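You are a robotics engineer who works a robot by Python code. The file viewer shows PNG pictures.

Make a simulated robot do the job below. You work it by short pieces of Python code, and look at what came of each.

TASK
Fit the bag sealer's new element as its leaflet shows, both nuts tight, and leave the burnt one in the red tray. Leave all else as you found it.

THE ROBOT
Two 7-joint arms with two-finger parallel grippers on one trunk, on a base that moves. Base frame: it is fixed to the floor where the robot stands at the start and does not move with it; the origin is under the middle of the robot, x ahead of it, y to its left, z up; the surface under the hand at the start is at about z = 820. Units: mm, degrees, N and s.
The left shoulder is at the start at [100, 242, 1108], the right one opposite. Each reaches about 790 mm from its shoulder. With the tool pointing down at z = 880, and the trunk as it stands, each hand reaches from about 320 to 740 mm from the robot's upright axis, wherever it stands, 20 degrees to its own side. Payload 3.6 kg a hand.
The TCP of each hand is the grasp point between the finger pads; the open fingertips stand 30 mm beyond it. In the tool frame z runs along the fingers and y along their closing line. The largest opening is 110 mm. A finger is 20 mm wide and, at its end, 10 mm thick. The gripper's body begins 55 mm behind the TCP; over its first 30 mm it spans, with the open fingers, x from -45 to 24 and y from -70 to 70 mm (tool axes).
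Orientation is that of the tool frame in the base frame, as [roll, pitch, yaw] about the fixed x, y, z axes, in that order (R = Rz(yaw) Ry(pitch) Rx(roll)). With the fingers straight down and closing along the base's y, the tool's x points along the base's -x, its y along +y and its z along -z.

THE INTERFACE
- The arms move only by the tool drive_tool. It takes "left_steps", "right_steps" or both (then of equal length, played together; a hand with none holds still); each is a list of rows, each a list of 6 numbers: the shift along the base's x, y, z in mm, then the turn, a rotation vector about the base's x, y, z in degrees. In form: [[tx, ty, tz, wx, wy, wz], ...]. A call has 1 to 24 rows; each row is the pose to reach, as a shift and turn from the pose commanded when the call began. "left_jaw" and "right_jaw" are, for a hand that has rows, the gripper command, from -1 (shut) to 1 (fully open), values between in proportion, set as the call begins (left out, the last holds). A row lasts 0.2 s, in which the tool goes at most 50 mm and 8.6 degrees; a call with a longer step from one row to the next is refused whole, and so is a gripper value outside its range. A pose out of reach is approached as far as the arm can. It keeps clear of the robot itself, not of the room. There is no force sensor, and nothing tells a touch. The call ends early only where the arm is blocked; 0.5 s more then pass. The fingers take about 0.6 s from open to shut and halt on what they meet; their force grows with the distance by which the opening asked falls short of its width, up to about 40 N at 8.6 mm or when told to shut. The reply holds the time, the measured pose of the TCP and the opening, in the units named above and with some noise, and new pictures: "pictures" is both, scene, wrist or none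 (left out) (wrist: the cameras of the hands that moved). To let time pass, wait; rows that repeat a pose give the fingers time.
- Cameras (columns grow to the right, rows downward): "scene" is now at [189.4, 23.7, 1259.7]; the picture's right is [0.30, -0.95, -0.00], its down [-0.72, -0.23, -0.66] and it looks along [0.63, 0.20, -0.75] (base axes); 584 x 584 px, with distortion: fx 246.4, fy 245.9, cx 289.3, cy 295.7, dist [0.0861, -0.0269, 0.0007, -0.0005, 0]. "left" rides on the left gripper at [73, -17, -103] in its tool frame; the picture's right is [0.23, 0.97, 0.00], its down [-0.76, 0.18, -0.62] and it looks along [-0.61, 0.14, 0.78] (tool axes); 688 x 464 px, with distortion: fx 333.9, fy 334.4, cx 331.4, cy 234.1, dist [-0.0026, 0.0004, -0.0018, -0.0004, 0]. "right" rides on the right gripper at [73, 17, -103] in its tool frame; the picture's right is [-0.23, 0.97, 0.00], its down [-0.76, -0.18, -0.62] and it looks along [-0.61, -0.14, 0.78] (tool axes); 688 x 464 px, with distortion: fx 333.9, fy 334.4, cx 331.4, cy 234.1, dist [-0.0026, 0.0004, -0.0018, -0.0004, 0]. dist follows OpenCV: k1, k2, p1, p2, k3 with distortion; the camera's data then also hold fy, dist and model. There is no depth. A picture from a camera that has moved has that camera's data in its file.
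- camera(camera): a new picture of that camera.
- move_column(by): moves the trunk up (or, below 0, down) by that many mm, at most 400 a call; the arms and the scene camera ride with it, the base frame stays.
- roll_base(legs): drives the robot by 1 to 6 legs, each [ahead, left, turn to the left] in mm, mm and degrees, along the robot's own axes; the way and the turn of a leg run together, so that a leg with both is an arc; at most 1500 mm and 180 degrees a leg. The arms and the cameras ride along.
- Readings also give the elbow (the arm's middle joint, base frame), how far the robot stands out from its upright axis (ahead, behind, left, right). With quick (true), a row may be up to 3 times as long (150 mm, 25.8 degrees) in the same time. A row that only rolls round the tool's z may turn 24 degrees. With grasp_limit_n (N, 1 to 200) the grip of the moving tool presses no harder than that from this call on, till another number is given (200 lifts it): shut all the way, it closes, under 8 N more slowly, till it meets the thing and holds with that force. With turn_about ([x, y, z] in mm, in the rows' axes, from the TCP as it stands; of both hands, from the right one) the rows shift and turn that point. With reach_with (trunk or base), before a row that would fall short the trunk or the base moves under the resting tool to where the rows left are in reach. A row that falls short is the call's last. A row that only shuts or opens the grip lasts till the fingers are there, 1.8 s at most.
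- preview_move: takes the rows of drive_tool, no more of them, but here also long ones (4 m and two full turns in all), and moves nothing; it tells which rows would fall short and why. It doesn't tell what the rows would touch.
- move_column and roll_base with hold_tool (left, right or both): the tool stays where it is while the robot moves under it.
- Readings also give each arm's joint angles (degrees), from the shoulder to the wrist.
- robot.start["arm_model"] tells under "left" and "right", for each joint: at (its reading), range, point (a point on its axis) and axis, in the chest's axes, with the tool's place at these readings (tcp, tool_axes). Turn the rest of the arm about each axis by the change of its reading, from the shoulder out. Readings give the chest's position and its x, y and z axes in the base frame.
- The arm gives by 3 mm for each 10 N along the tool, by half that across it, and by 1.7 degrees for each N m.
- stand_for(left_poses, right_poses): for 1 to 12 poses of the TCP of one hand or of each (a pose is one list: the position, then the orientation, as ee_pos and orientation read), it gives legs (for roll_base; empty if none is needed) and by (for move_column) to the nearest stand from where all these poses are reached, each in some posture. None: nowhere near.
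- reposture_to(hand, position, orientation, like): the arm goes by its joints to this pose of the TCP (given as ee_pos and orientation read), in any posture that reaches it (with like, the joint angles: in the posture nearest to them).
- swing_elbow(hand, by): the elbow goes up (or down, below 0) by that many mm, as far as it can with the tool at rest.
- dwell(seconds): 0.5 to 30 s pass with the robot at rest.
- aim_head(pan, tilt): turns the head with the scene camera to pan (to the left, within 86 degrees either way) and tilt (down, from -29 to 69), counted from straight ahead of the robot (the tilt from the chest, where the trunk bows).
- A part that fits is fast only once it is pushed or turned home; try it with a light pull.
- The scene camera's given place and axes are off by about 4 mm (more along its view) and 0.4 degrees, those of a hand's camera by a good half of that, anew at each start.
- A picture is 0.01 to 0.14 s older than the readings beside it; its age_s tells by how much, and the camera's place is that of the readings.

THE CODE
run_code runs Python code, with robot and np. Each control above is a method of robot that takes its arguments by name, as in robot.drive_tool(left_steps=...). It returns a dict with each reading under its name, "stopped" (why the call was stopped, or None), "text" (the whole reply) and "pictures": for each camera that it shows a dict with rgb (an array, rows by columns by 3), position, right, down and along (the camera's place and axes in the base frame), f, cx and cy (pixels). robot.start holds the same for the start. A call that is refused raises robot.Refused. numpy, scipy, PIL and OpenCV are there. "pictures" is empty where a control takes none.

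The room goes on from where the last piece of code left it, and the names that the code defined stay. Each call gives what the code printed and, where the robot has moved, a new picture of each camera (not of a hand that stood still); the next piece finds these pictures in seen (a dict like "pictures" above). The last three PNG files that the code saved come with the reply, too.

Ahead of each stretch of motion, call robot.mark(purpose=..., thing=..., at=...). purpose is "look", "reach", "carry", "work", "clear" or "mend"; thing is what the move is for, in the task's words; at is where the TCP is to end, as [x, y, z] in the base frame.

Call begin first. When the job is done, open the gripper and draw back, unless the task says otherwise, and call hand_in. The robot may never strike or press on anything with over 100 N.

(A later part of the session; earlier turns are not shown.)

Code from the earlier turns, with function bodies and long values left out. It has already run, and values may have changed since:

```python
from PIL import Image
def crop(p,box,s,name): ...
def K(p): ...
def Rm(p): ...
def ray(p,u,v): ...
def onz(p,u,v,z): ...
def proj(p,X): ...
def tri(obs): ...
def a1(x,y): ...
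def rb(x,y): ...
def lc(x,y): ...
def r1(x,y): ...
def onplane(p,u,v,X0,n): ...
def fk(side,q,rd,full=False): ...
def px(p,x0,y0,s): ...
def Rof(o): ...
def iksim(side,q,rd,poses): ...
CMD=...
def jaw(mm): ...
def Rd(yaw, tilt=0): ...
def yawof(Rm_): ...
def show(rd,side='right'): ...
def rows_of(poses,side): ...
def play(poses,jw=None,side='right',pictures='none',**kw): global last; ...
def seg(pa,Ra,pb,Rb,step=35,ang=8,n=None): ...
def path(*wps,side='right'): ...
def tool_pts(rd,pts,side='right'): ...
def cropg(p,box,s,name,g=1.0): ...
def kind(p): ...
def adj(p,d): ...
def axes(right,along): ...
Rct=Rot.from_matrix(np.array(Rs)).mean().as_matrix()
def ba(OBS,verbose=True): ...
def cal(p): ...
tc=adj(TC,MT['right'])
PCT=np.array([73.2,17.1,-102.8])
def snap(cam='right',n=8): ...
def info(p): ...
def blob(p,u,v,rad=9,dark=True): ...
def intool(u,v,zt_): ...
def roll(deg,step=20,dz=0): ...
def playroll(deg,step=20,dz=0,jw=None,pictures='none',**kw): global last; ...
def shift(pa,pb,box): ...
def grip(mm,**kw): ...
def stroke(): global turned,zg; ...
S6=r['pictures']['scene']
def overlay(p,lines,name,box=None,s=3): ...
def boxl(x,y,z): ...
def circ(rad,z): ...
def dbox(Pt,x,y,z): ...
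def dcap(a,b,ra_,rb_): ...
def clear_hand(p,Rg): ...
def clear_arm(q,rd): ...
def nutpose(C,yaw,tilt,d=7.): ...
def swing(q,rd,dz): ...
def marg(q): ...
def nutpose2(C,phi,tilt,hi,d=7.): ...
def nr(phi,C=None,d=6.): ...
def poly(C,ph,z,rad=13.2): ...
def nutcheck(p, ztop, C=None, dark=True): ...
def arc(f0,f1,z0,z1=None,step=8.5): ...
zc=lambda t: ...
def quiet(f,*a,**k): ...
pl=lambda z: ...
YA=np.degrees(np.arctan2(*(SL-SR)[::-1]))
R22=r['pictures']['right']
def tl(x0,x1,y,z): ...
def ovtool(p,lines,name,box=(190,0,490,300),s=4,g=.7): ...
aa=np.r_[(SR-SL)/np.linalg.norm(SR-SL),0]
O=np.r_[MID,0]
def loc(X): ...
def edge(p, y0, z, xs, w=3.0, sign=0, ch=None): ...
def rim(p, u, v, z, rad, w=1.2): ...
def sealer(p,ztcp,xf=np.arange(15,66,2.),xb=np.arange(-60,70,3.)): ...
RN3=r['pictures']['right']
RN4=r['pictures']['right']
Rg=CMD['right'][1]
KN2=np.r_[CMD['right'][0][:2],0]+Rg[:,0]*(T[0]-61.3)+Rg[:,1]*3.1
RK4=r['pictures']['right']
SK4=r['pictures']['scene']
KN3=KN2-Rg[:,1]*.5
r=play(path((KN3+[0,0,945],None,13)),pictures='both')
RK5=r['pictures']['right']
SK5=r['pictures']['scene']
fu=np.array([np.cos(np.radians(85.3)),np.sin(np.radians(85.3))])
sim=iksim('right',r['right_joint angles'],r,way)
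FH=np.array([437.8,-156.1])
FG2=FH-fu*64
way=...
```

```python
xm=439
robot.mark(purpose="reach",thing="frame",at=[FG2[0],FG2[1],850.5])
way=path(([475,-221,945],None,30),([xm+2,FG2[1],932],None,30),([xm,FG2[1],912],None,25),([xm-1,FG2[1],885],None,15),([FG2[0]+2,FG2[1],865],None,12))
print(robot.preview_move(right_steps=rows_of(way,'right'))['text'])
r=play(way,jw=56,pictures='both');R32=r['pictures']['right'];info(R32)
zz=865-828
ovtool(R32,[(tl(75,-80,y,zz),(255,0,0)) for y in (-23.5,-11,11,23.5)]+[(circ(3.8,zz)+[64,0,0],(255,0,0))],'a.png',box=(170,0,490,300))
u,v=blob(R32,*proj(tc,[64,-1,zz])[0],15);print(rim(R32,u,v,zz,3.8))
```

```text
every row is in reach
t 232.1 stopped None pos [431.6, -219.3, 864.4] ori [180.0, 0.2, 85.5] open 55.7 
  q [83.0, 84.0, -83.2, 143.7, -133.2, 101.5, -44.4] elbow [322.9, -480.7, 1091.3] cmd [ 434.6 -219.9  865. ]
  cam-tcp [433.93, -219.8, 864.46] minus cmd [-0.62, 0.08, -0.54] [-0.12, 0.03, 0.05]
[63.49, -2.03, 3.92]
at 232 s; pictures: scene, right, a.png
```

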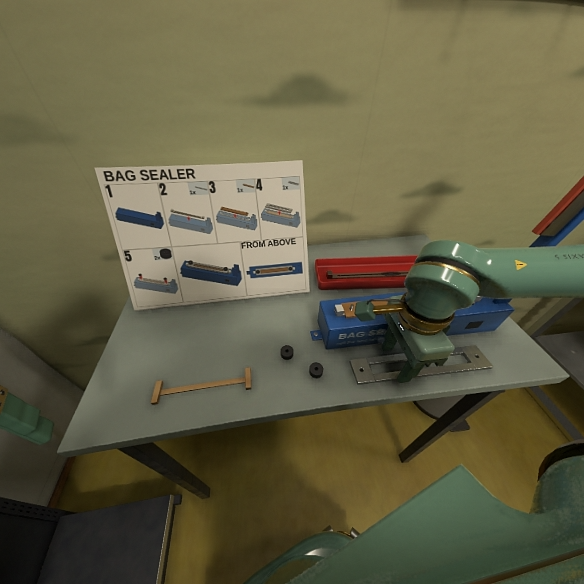

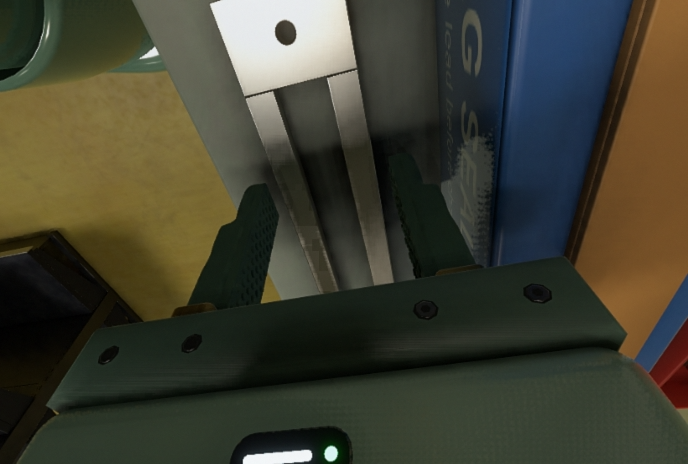

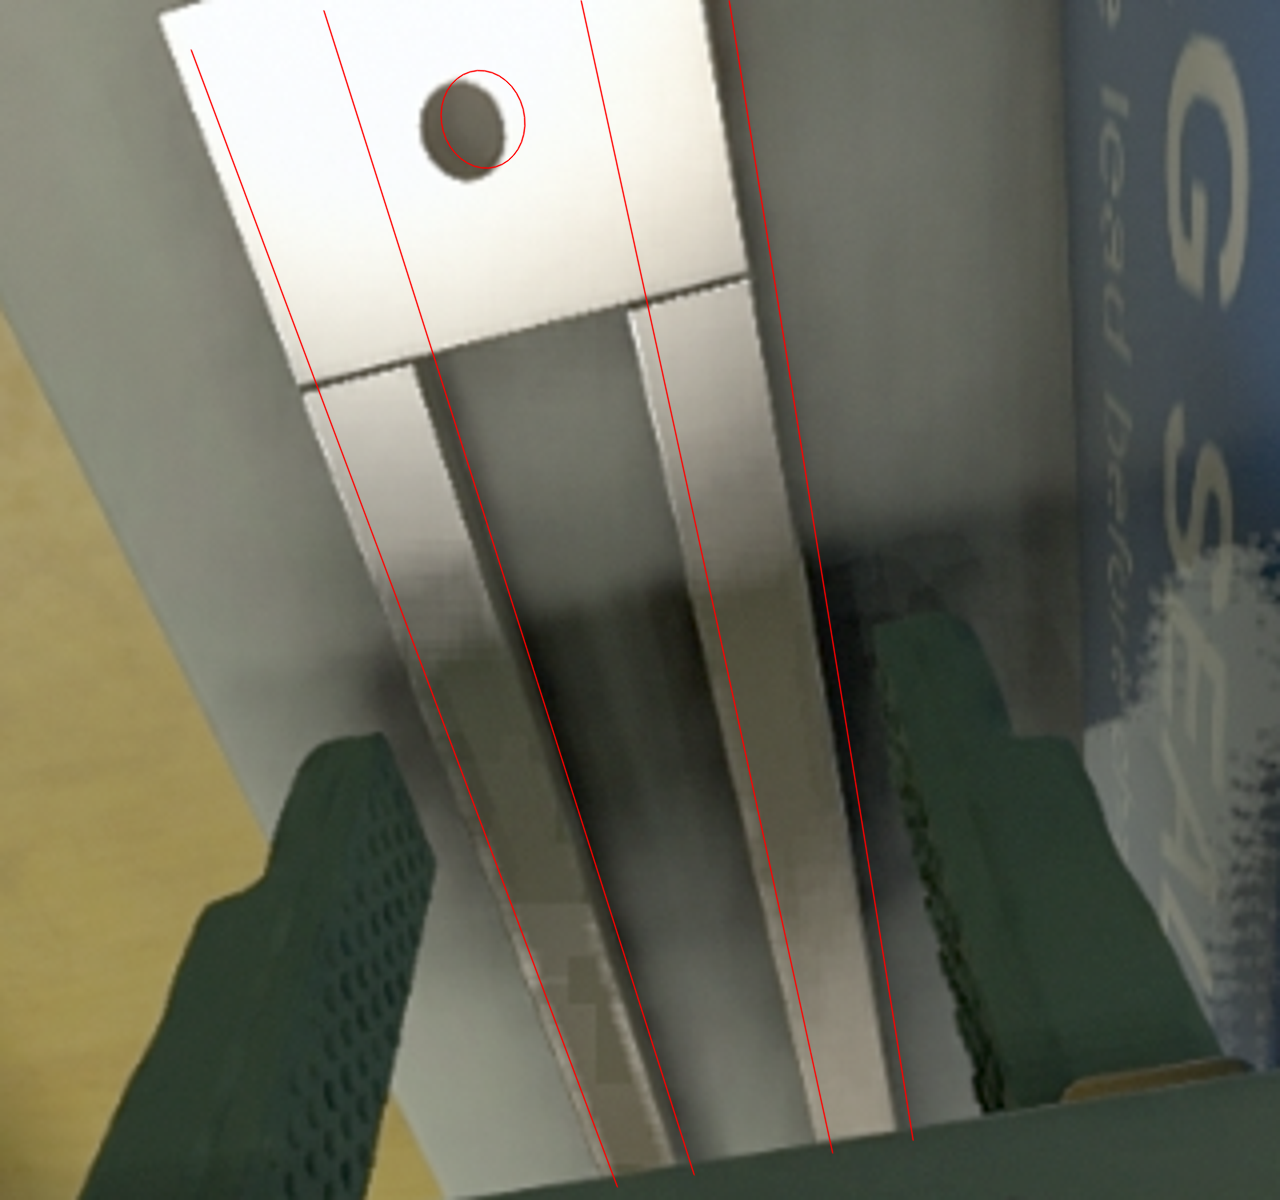

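```python
Rg=CMD['right'][1];G3=np.r_[CMD['right'][0][:2],0]-Rg[:,1]*1.3
r=play(path((G3+[0,0,851],None,5)),pictures='wrist');info(r['pictures']['right'])
robot.mark(purpose="carry",thing="frame",at=list(map(float,O+aa*-52+[0,0,926])))
r=grip(0,pictures='wrist',grasp_limit_n=200);RG0=r['pictures']['right'];info(RG0)
r=play(path((G3+[1.5,0,860],None,5),(G3+[4.7,0,885],None,13)),pictures='both');RG1=r['pictures']['right'];SG1=r['pictures']['scene'];info(RG1)
def frame_in(p,z=23):
    u,v=blob(p,*proj(tc,[63.5,-.4,z])[0],16);return rim(p,u,v,z,3.8),edge(p,-23.5,z,np.arange(14,66,2.),2.5,1,[1,1,0]),edge(p,23.5,z,np.arange(14,70,2.),2.5,-1,[1,1,0])
print(frame_in(RG0),frame_in(RG1))
crop(SG1,(320,270,520,400),6,'b.png')
```

```text
t 233.1 stopped None pos [431.9, -218.3, 850.5] ori [180.0, 0.1, 85.5] open 55.7 
  q [80.8, 83.7, -84.5, 143.3, -135.1, 98.9, -43.0] elbow [319.3, -482.6, 1088.6] cmd [ 433.3 -219.8  851. ]
  cam-tcp [432.71, -220.28, 850.47] minus cmd [-0.55, -0.5, -0.53] [-0.11, 0.06, -0.01]
t 234.0 stopped None pos [431.7, -217.9, 850.9] ori [-179.9, 0.2, 85.5] open 47.5 
  q [80.8, 83.6, -84.5, 143.3, -135.1, 99.1, -43.0] elbow [318.6, -480.2, 1087.6] cmd [ 433.3 -219.8  851. ]
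  cam-tcp [432.54, -219.97, 850.84] minus cmd [-0.72, -0.19, -0.16] [-0.16, 0.11, 0.01]
t 235.3 stopped None pos [437.0, -220.3, 884.5] ori [-180.0, -0.1, 85.4] open 47.5 
  q [85.0, 84.2, -80.1, 143.7, -130.5, 105.1, -46.8] elbow [316.5, -483.6, 1094.3] cmd [ 438.  -219.8  885. ]
  cam-tcp [437.24, -220.11, 884.66] minus cmd [-0.72, -0.33, -0.34] [-0.08, 0.14, -0.03]
([63.88, -0.14, 3.93], (-23.53, 0.18, 0.06, 22), (22.8, 0.17, 0.07, 24)) ([63.87, -0.15, 3.92], (-23.39, 0.05, 0.09, 19), (23.0, -0.05, 0.09, 27))
at 235 s; pictures: scene, right, b.png
```

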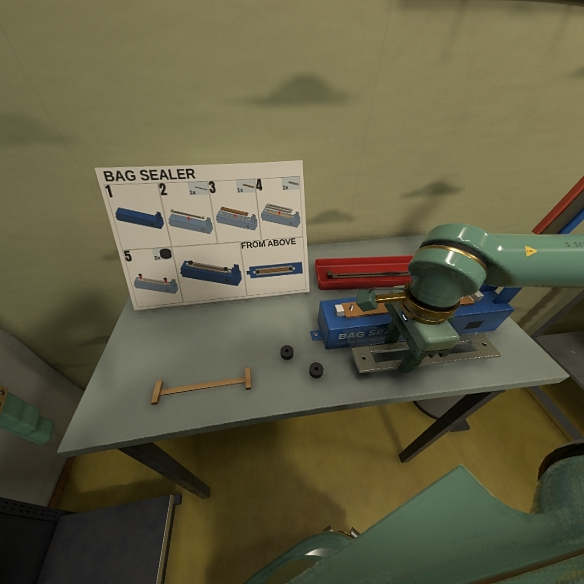

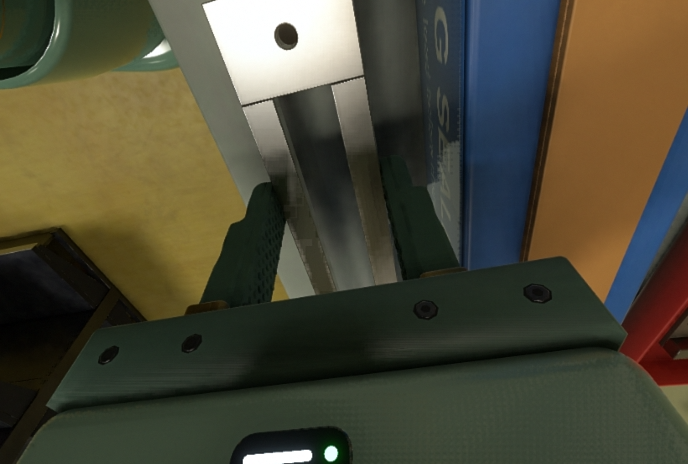

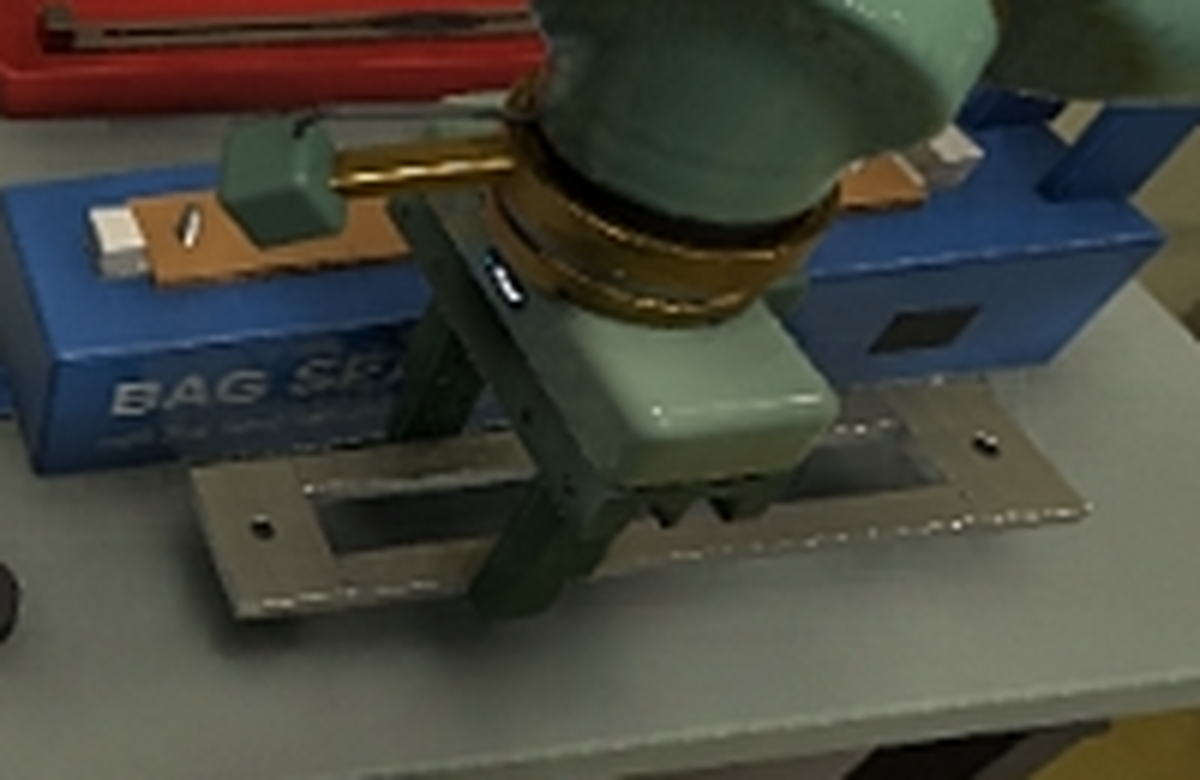

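```python
FN=np.array([527.6,-226.6,0])
way=path(([440,-220,915],None,16),([446,-221,942],None,27),([475,-223,953],None,30),([520,-226,952],None,25),(FN+[0,0,942.5],Rd(YA),7))
print(robot.preview_move(right_steps=rows_of(way,'right'))['text'])
r=play(way,pictures='both');RG2=r['pictures']['right'];SG2=r['pictures']['scene'];info(RG2)
print(sealer(RG2,942.5),frame_in(RG2))
cropg(RG2,(256,5,316,65),14,'a.png',.8);crop(SG2,(325,265,495,345),8,'c.png')
```

```text
every row is in reach
t 237.7 stopped None pos [527.0, -226.3, 942.8] ori [-180.0, -0.1, 85.4] open 47.5 
  q [92.9, 75.7, -74.0, 124.4, -128.8, 119.3, -65.1] elbow [360.4, -463.1, 1099.9] cmd [ 527.6 -226.6  942.5]
  cam-tcp [527.64, -227.47, 941.56] minus cmd [0.04, -0.87, -0.94] [-0.07, 0.17, -0.07]
('front', (-39.32, 0.04, 0.04, 26), 'back', (38.58, -0.02, 0.17, 29)) ([63.87, -0.17, 3.91], (-23.58, 0.21, 0.06, 25), (22.97, -0.04, 0.08, 26))
at 238 s; pictures: scene, right, a.png, c.png
```

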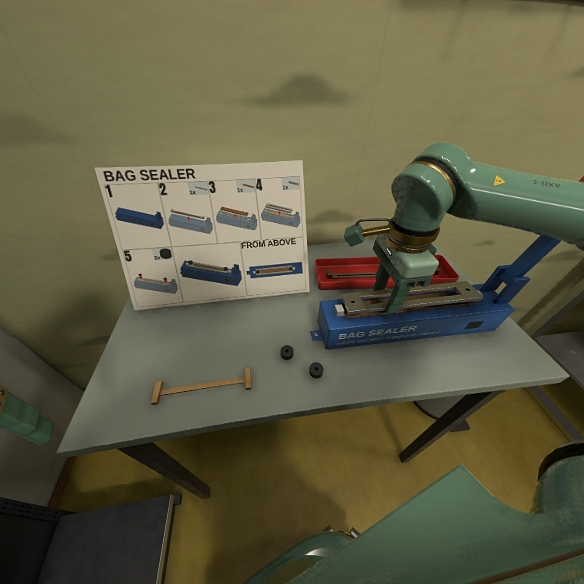

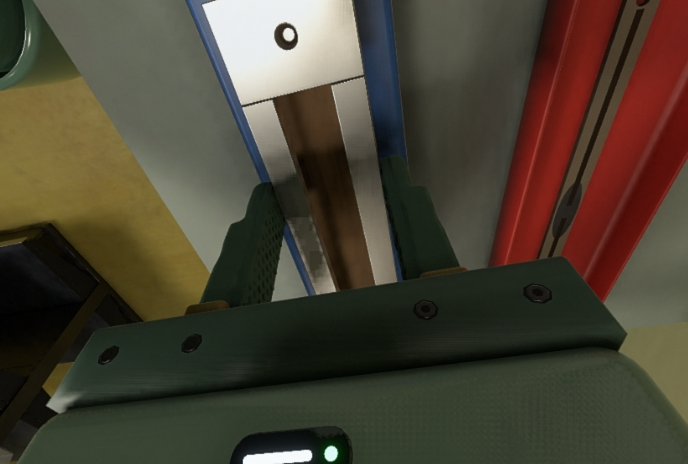

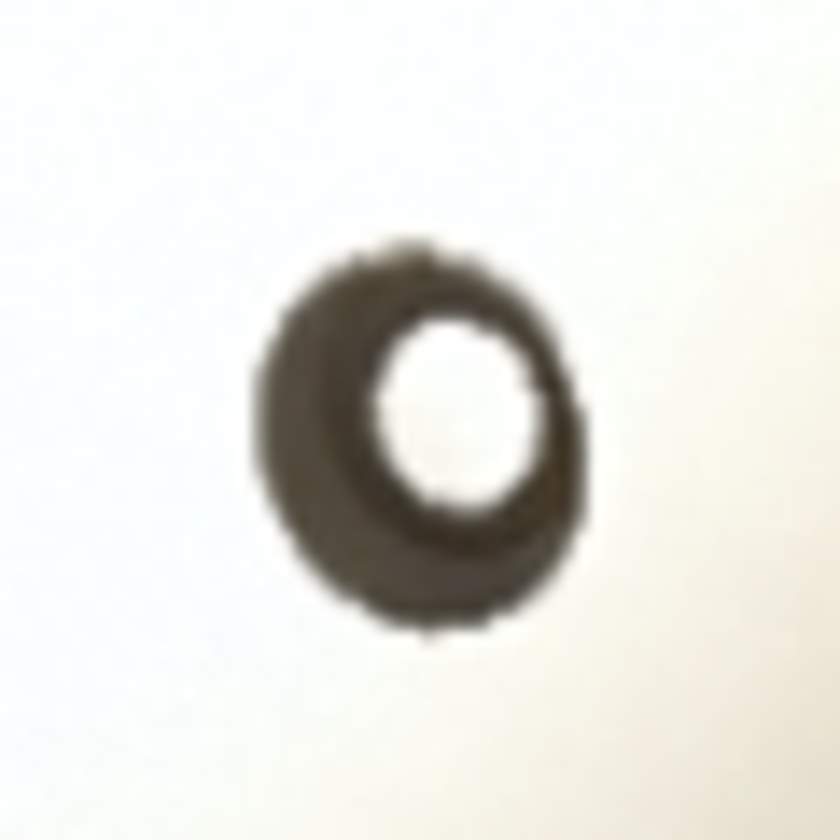

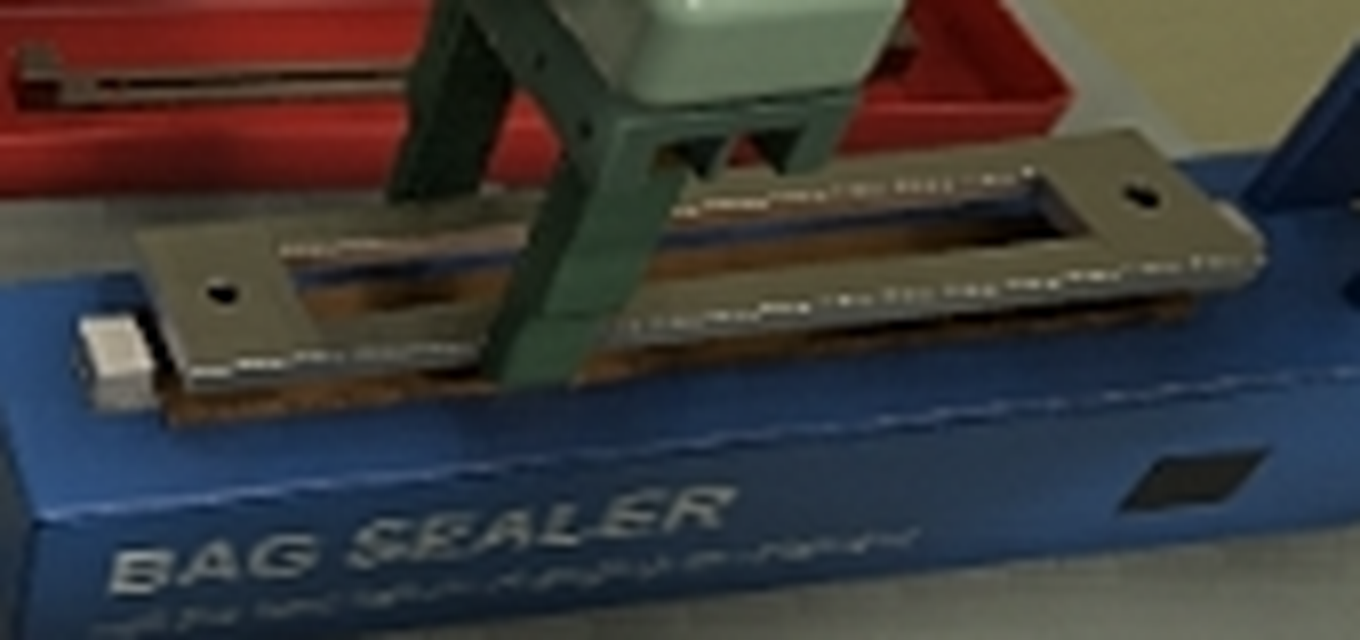

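```python
T=onz(tc,256+458/14-.5,5+412/14-.5,33.8);print(T)
Rg=CMD['right'][1];FN2=np.r_[CMD['right'][0][:2],0]+Rg[:,0]*(T[0]-63.87)+Rg[:,1]*((T[1]+.17)*.5+(-.6+.3)*.5);print(FN2)
r=play(path((FN2+[0,0,940.5],None),(FN2+[0,0,925.5],None,2.5)),pictures='both');RG3=r['pictures']['right'];SG3=r['pictures']['scene'];info(RG3)
print(sealer(RG3,926),frame_in(RG3))
cropg(RG3,(256,5,316,65),10,'a.png',.8);crop(SG3,(325,265,495,345),8,'c.png')
```

```text
[63.2 -0.7 33.8]
[ 527.1 -227.3   -0. ]
t 239.3 stopped None pos [526.1, -226.8, 929.0] ori [179.9, 0.1, 85.4] open 47.5 
  q [92.7, 76.0, -77.2, 124.5, -128.6, 115.3, -63.2] elbow [358.7, -461.5, 1098.1] cmd [ 527.1 -227.3  925.5]
  cam-tcp [526.0, -227.17, 927.38] minus cmd [-1.15, 0.1, 1.88] [-0.06, 0.01, -0.01]
('front', (-38.51, 0.1, 0.04, 26), 'back', (37.77, 0.47, 0.41, 30)) ([63.88, -0.16, 3.91], (-23.61, 0.24, 0.05, 25), (23.12, -0.18, 0.07, 22))
at 239 s; pictures: scene, right, a.png, c.png
```

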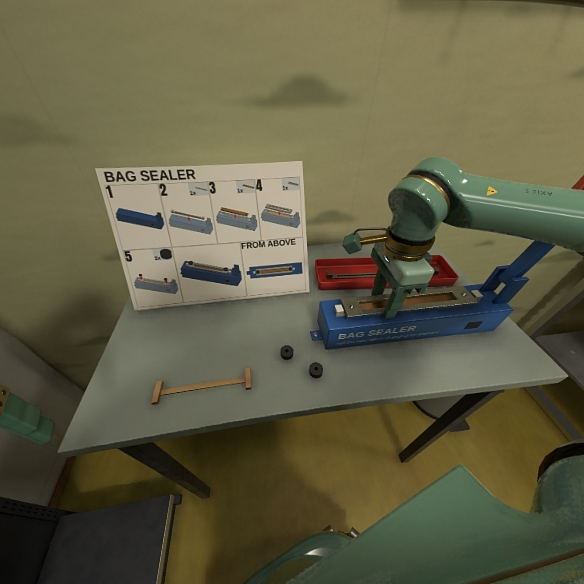

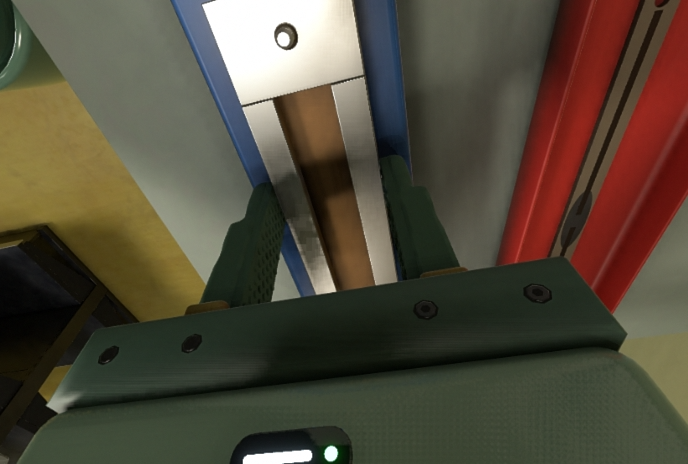

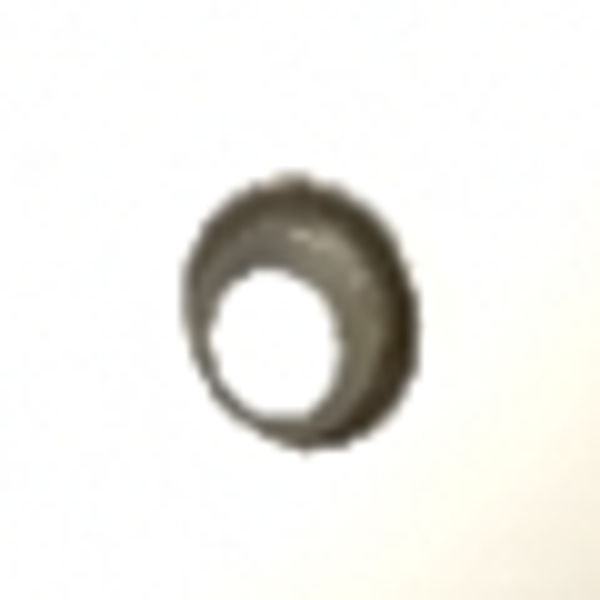

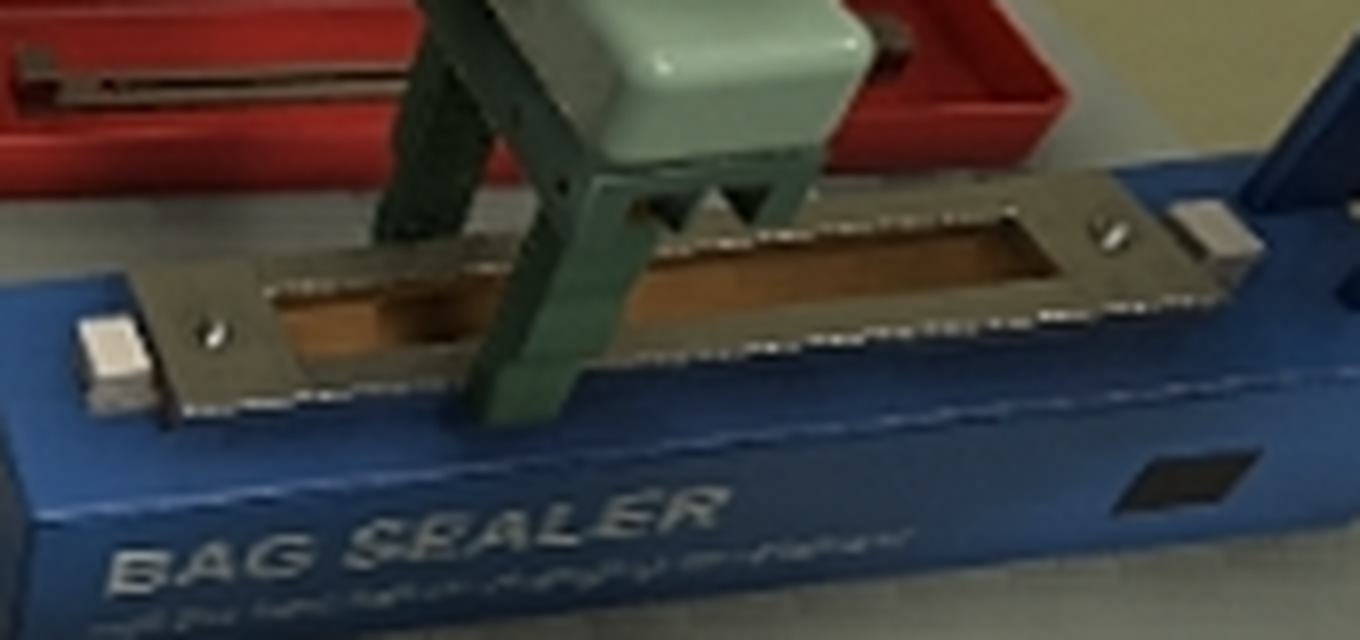

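```python
robot.mark(purpose="clear",thing="frame",at=[527,-226,965])
r=grip(60)
r=play(path((FN2+[0,0,940],None,8),([527.2,-226,965],None,25)),pictures='both');RG4=r['pictures']['right'];SG4=r['pictures']['scene'];info(RG4)
for p in (R22,RG4):
    c=cal(p);z=(p['position']-Rm(p)@Rct.T@PCT)[2]
    print(z,sealer(p,z),edge(p,-23.5,z-903.3,np.arange(14,66,2.),3,1,[1,1,0]),edge(p,23.5,z-903.3,np.arange(14,70,2.),3,-1,[1,1,0]))
a=np.array(Image.fromarray(R22['rgb']).crop((225,0,375,100)).resize((900,600),Image.BICUBIC));b=np.array(Image.fromarray(RG4['rgb']).crop((225,0,375,100)).resize((900,600),Image.BICUBIC))
Image.fromarray(np.vstack([a,b])).save('a.png')
a=np.array(Image.fromarray(S6['rgb']).crop((325,265,495,345)).resize((1360,640),Image.LANCZOS));b=np.array(Image.fromarray(SG4['rgb']).crop((325,265,495,345)).resize((1360,640),Image.LANCZOS))
Image.fromarray(np.vstack([a,b])).save('b.png')
```

```text
t 239.9 stopped None pos [525.7, -226.4, 926.0] ori [179.9, 0.1, 85.4] open 60.1 
  q [92.4, 76.0, -77.3, 124.7, -128.6, 114.9, -62.9] elbow [358.7, -461.5, 1093.9] cmd [ 527.1 -227.3  925.5]
t 241.2 stopped None pos [524.7, -225.9, 965.1] ori [179.9, 0.1, 85.4] open 60.1 
  q [97.8, 75.5, -75.3, 124.2, -128.0, 122.9, -66.8] elbow [362.0, -460.1, 1110.5] cmd [ 527.2 -226.   965. ]
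  cam-tcp [524.43, -227.63, 965.24] minus cmd [-2.77, -1.63, 0.24] [-0.11, -0.01, -0.1]
963.9110446503471 ('front', (-38.67, 0.07, 0.04, 26), 'back', (38.83, 0.22, 0.08, 30)) (-23.91, 0.32, 0.06, 26) (23.57, -0.24, 0.07, 26)
965.2367295081577 ('front', (-37.79, 0.0, 0.04, 26), 'back', (39.06, 2.14, 0.81, 36)) (-22.7, 0.27, 0.06, 25) (25.02, -0.21, 0.07, 23)
at 241 s; pictures: scene, right, a.png, b.png
```

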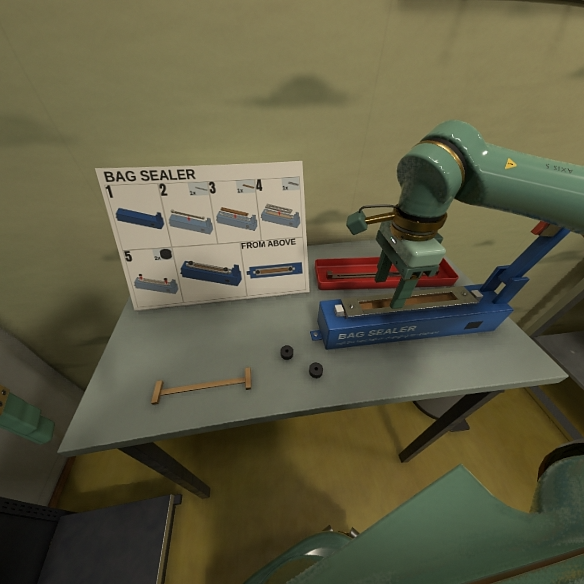

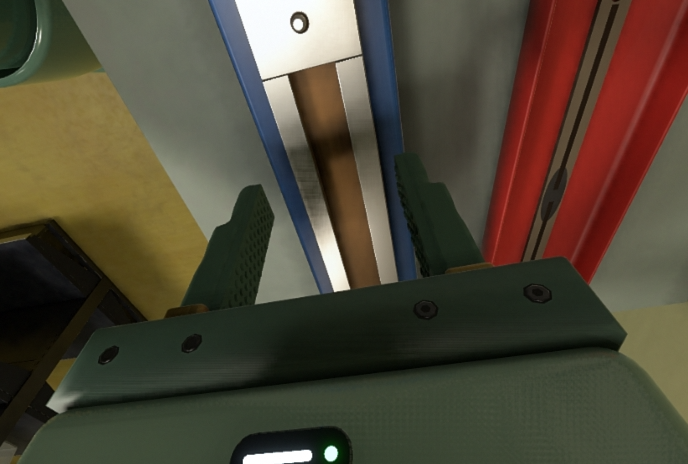

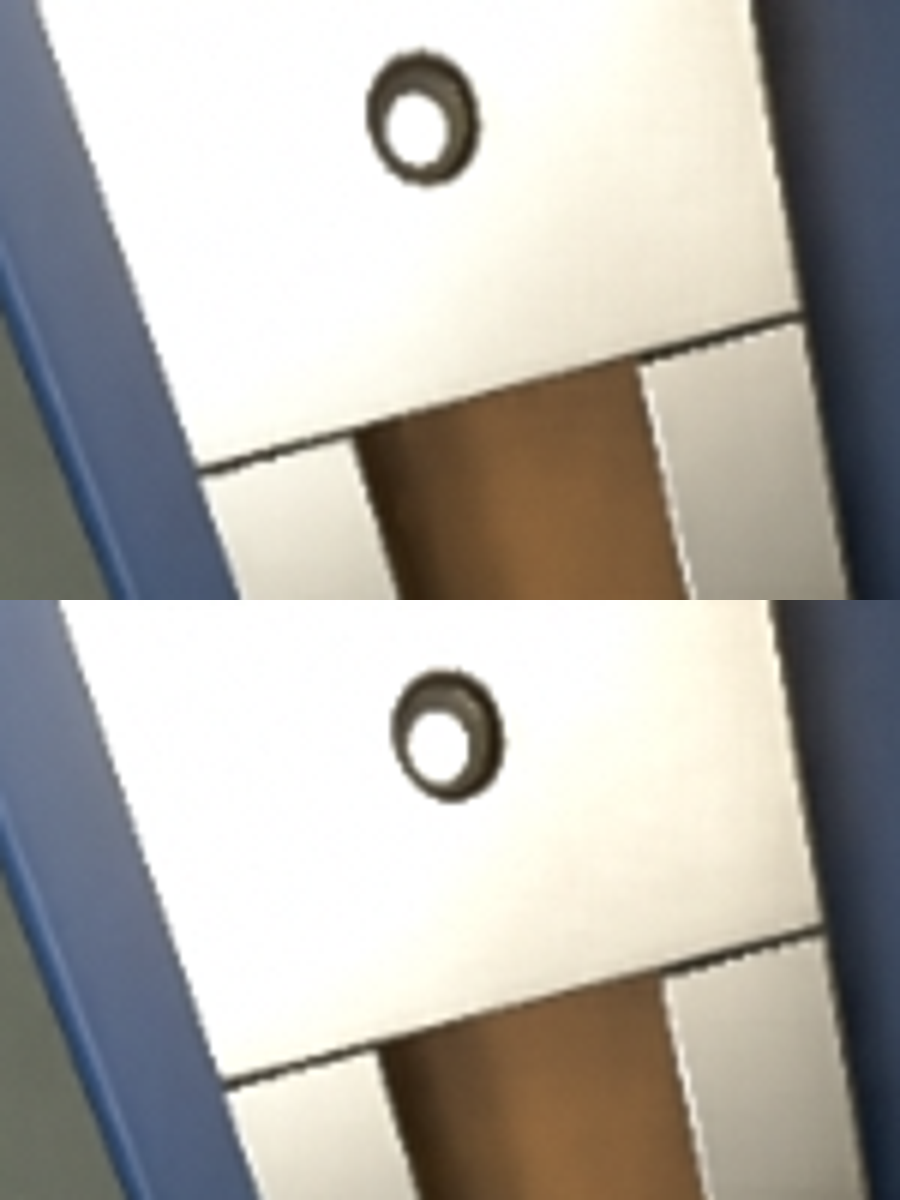

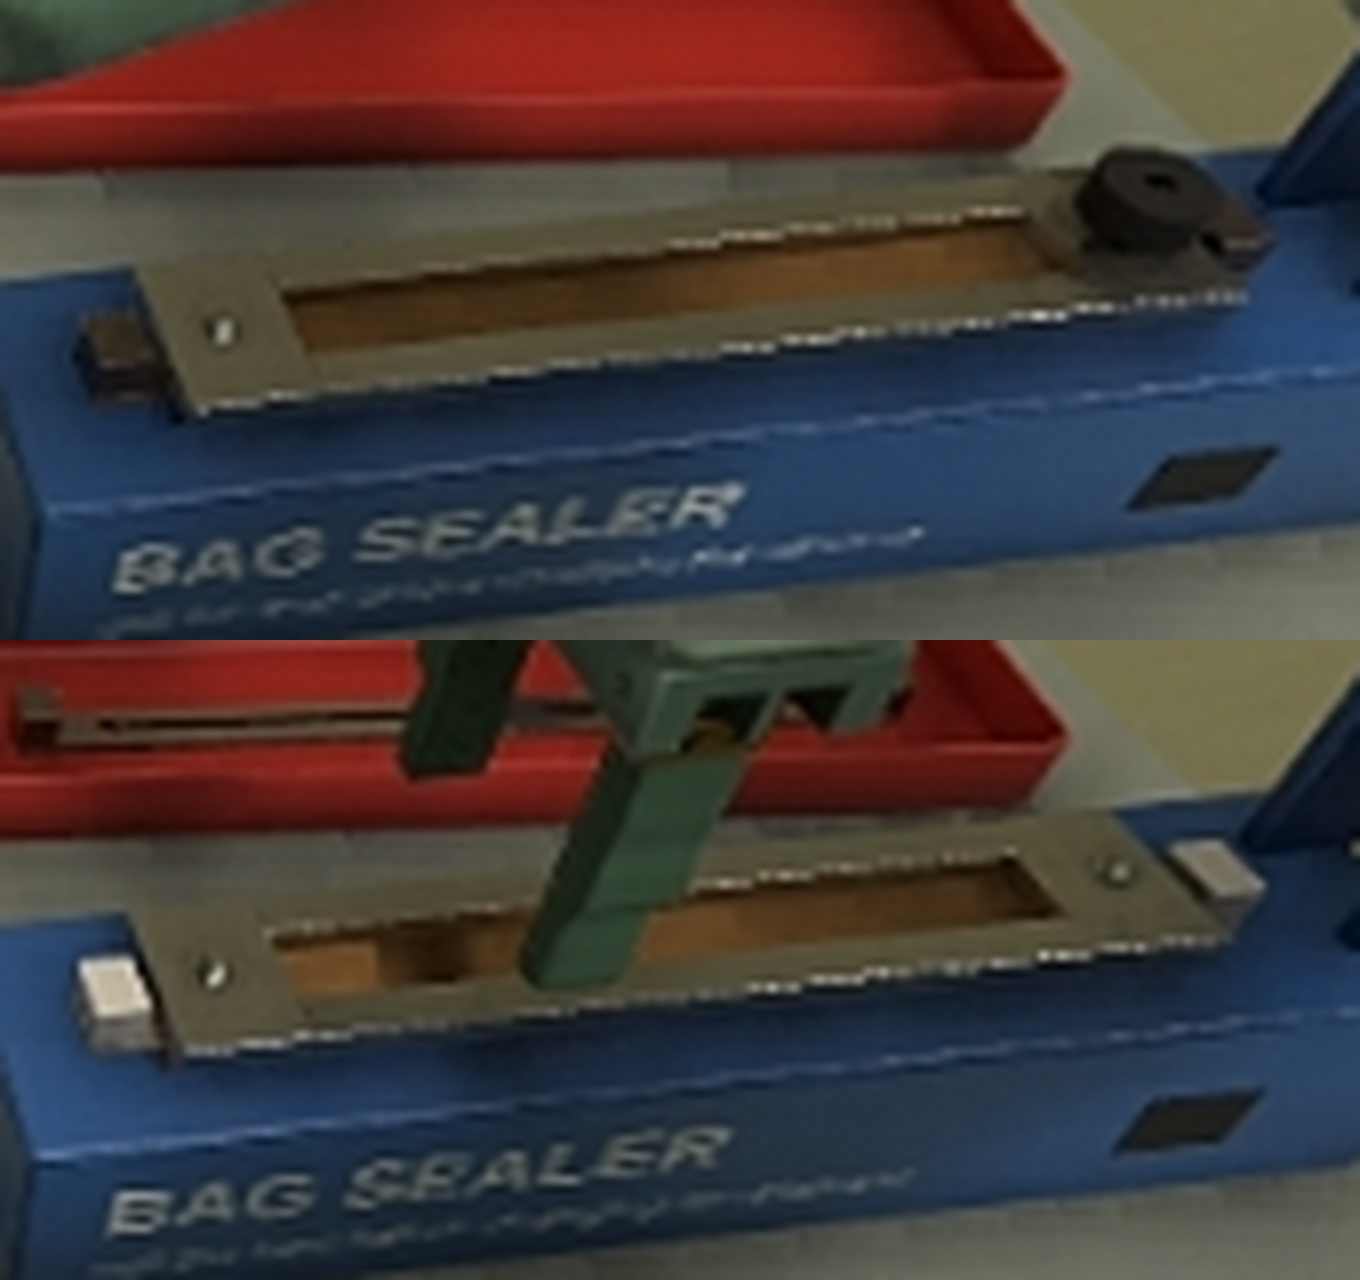

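```python
robot.mark(purpose="reach",thing="left nut",at=[503.5,-25.3,853])
way=path(([512,-70,955],Rd(105),42),([505,-28,905],Rd(129.8),32),([504.5,-25.3,875],None,16))
print(robot.preview_move(right_steps=rows_of(way,'right'))['text'],len(way))
r=play(way,jw=42,pictures='wrist');R33=r['pictures']['right'];info(R33)
zz=875-837
ovtool(R33,[(circ(13.2,zz),(255,0,0))],'a.png',box=(260,120,400,240),s=8,g=.5)
print(rim(R33,*proj(tc,[0,0,zz])[0],zz,13,2.5))
```

```text
every row is in reach 10
t 243.6 stopped None pos [504.2, -26.0, 874.0] ori [179.9, -0.2, 129.7] open 42.5 
  q [91.7, 39.9, -86.1, 119.4, -135.0, 111.0, -74.4] elbow [479.3, -316.2, 1062.6] cmd [504.5 -25.3 875. ]
  cam-tcp [504.64, -25.78, 875.32] minus cmd [0.14, -0.48, 0.32] [0.26, 0.14, -0.12]
[1.18, -0.48, 12.92]
at 244 s; pictures: scene, right, a.png
```

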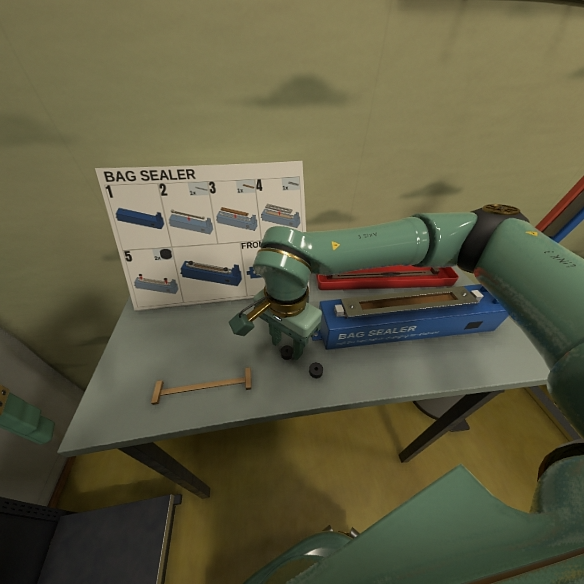

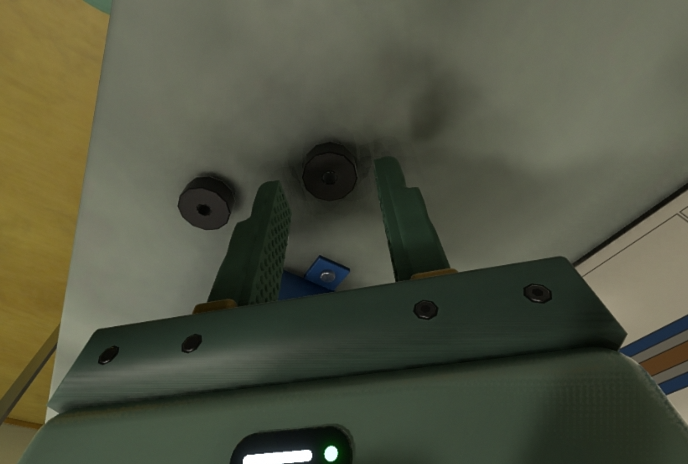

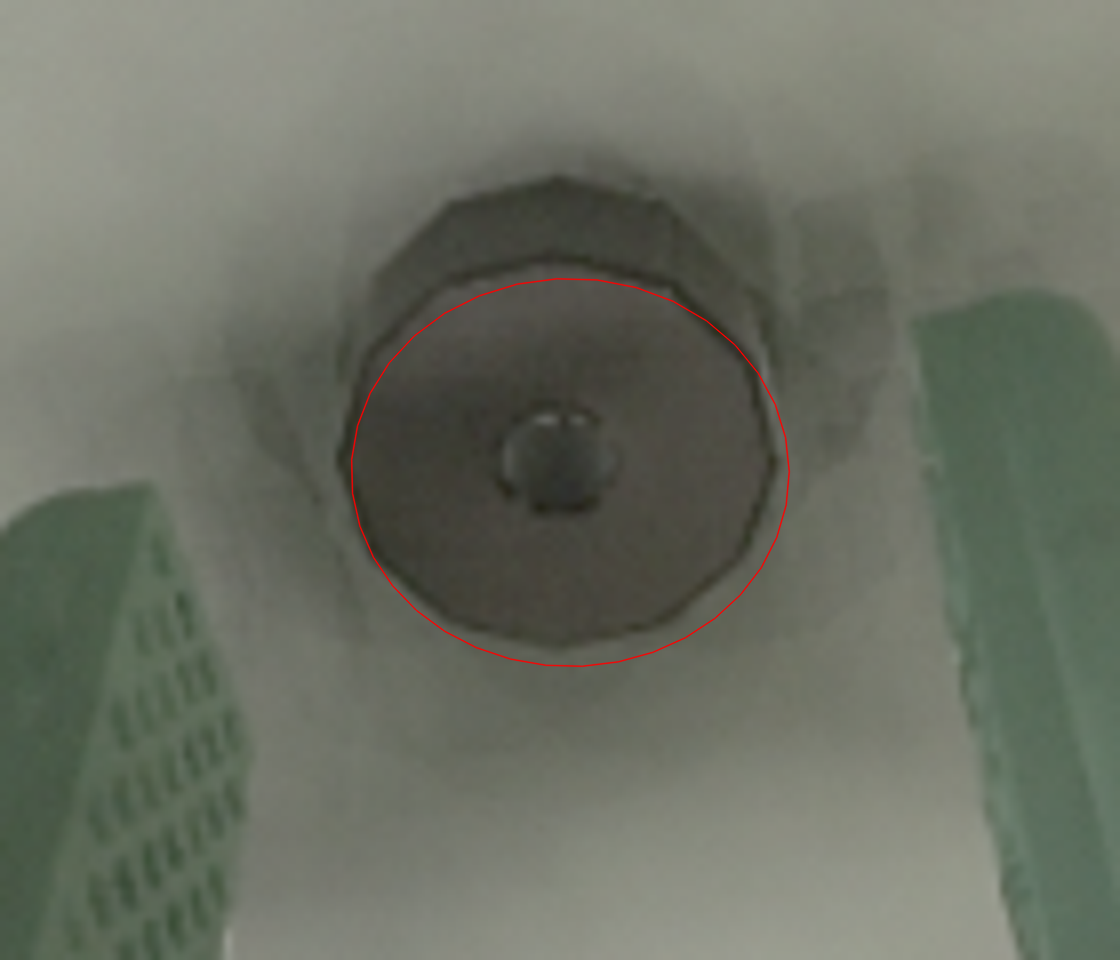

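```python
Rg=CMD['right'][1];G4=np.r_[CMD['right'][0][:2],0]+Rg[:,0]*1.1
r=play(path((G4+[0,0,853],None,8)))
robot.mark(purpose="carry",thing="left nut",at=[532.7,-163.3,941])
r=grip(0,pictures='wrist');R34=r['pictures']['right'];info(R34);print(rim(R34,330,205,16,13,2))
way=path((G4+[0,0,885],None,16),([512,-60,945],Rd(155),32),([528,-145,972],Rd(183),32),([532.7,-163.3,968],Rd(190.4),20))
print(robot.preview_move(right_steps=rows_of(way,'right'))['text'],len(way))
r=play(way,pictures='wrist');R35=r['pictures']['right'];info(R35);print(rim(R35,330,205,16,13,2),blob(R35,330,205,12))
cropg(R35,(270,100,400,240),8,'a.png',.7)
```

```text
t 244.7 stopped None pos [502.6, -25.0, 852.5] ori [179.9, -0.2, 129.7] open 42.5 
  q [89.1, 39.6, -87.5, 118.8, -137.0, 108.6, -73.3] elbow [479.8, -316.4, 1049.4] cmd [503.8 -24.5 853. ]
t 245.2 stopped None pos [502.1, -24.6, 852.1] ori [179.9, -0.3, 129.6] open 25.0 
  q [89.2, 39.6, -87.5, 118.7, -136.8, 108.6, -73.4] elbow [478.5, -313.5, 1048.5] cmd [503.8 -24.5 853. ]
  cam-tcp [504.26, -25.55, 853.61] minus cmd [0.47, -1.1, 0.61] [0.31, 0.06, -0.21]
[-0.16, -0.33, 13.2]
every row is in reach 11
t 247.9 stopped None pos [532.7, -163.3, 966.7] ori [179.9, -0.4, -169.4] open 24.9 
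  q [114.3, 64.4, -94.0, 122.2, -119.5, 113.6, -157.9] elbow [405.5, -422.8, 1140.9] cmd [ 532.7 -163.3  968. ]
  cam-tcp [533.86, -165.16, 967.93] minus cmd [1.16, -1.86, -0.07] [-0.06, 0.36, 0.19]
[-0.62, -0.51, 12.91] (np.float64(329.96312835676787), np.float64(205.94882626274818))
at 248 s; pictures: scene, right, a.png
```

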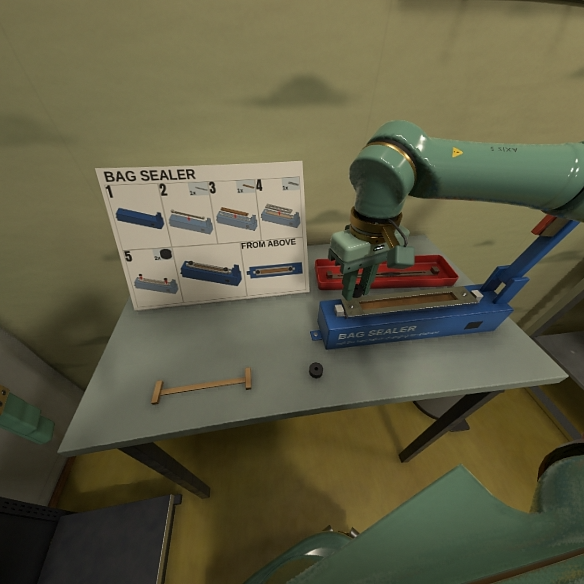

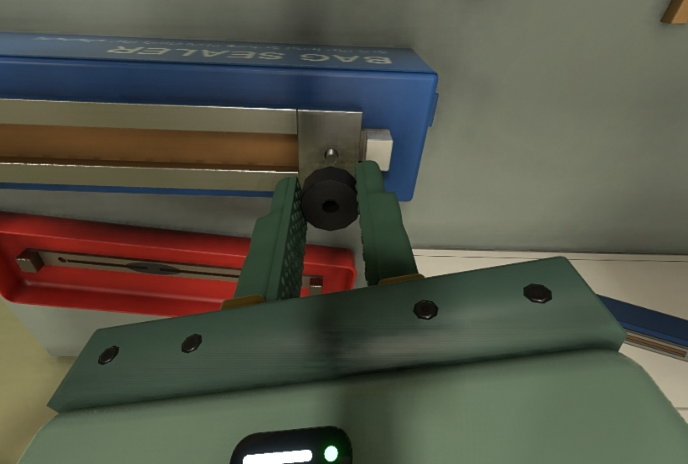

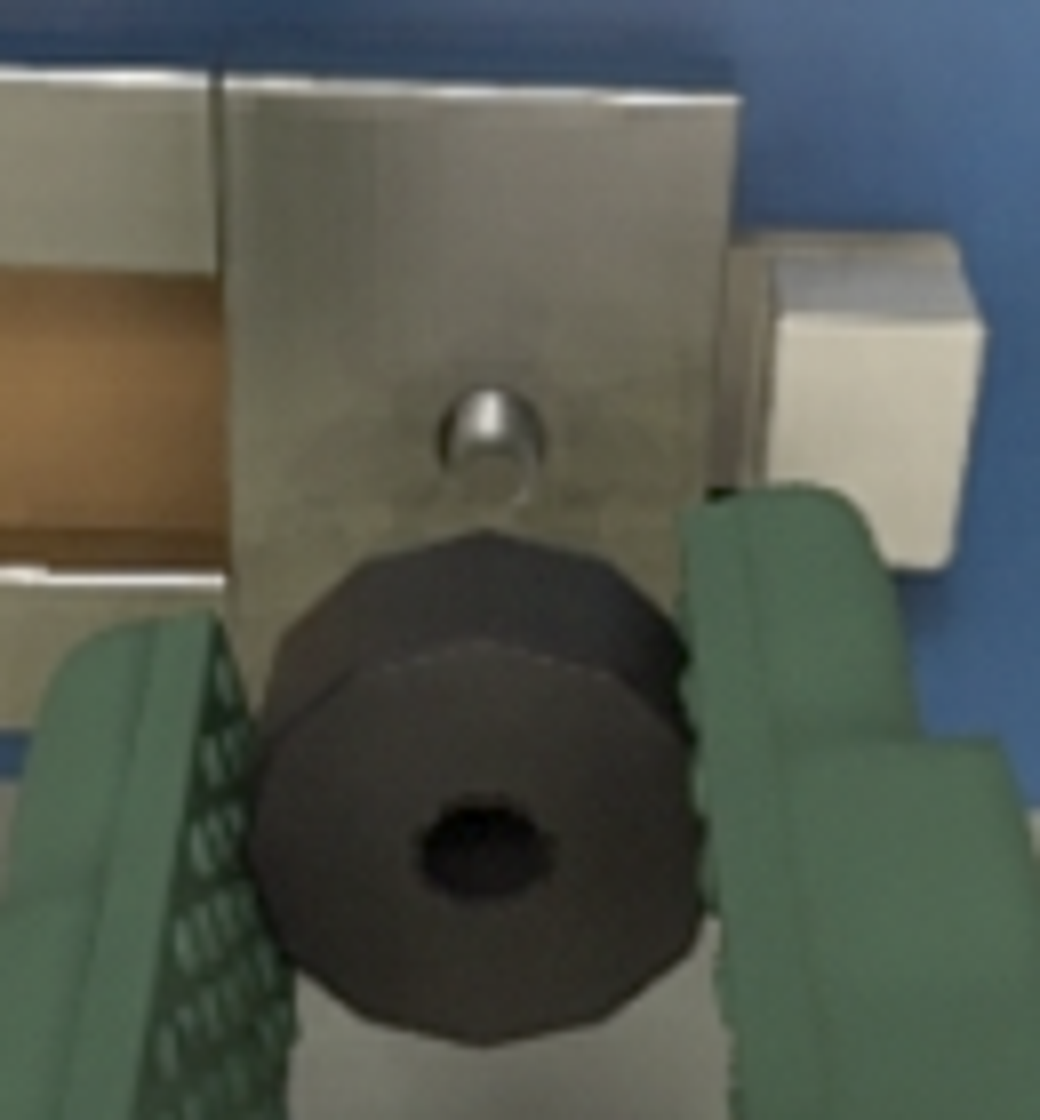

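```python
r35=px(R35,270,100,8);h=967.5
for n,q,z in (('hole',(491,440),903.3),('tip',(488,481),908.3),('seamF',(217,80),903.3),('FL',(740,99),903.3)): print(n,onz(tc,*r35(*q)[1:],h-z))
T=onz(tc,*r35(491,440)[1:],h-903.3)
Rg=CMD['right'][1];N2=np.r_[CMD['right'][0][:2],0]+Rg[:,0]*(T[0]+.35)+Rg[:,1]*(T[1]+.4);print(N2)
r=play(path((N2+[0,0,944],None,8)),pictures='wrist');R36=r['pictures']['right'];info(R36)
cropg(R36,(270,100,400,240),8,'a.png',.7)
```

```text
hole [ 0.7  0.2 64.2]
tip [ 0.2 -0.1 59.2]
seamF [ 27.9 -10.9  64.2]
FL [19.4 20.6 64.2]
[ 531.6 -162.9    0. ]
t 249.0 stopped None pos [530.3, -163.2, 944.9] ori [180.0, -0.4, -169.5] open 24.9 
  q [110.9, 64.8, -94.7, 123.5, -121.0, 110.1, -155.3] elbow [411.4, -425.1, 1131.8] cmd [ 531.6 -162.9  944. ]
  cam-tcp [529.86, -162.56, 943.39] minus cmd [-1.72, 0.34, -0.61] [-0.01, 0.23, -0.03]
at 249 s; pictures: scene, right, a.png
```

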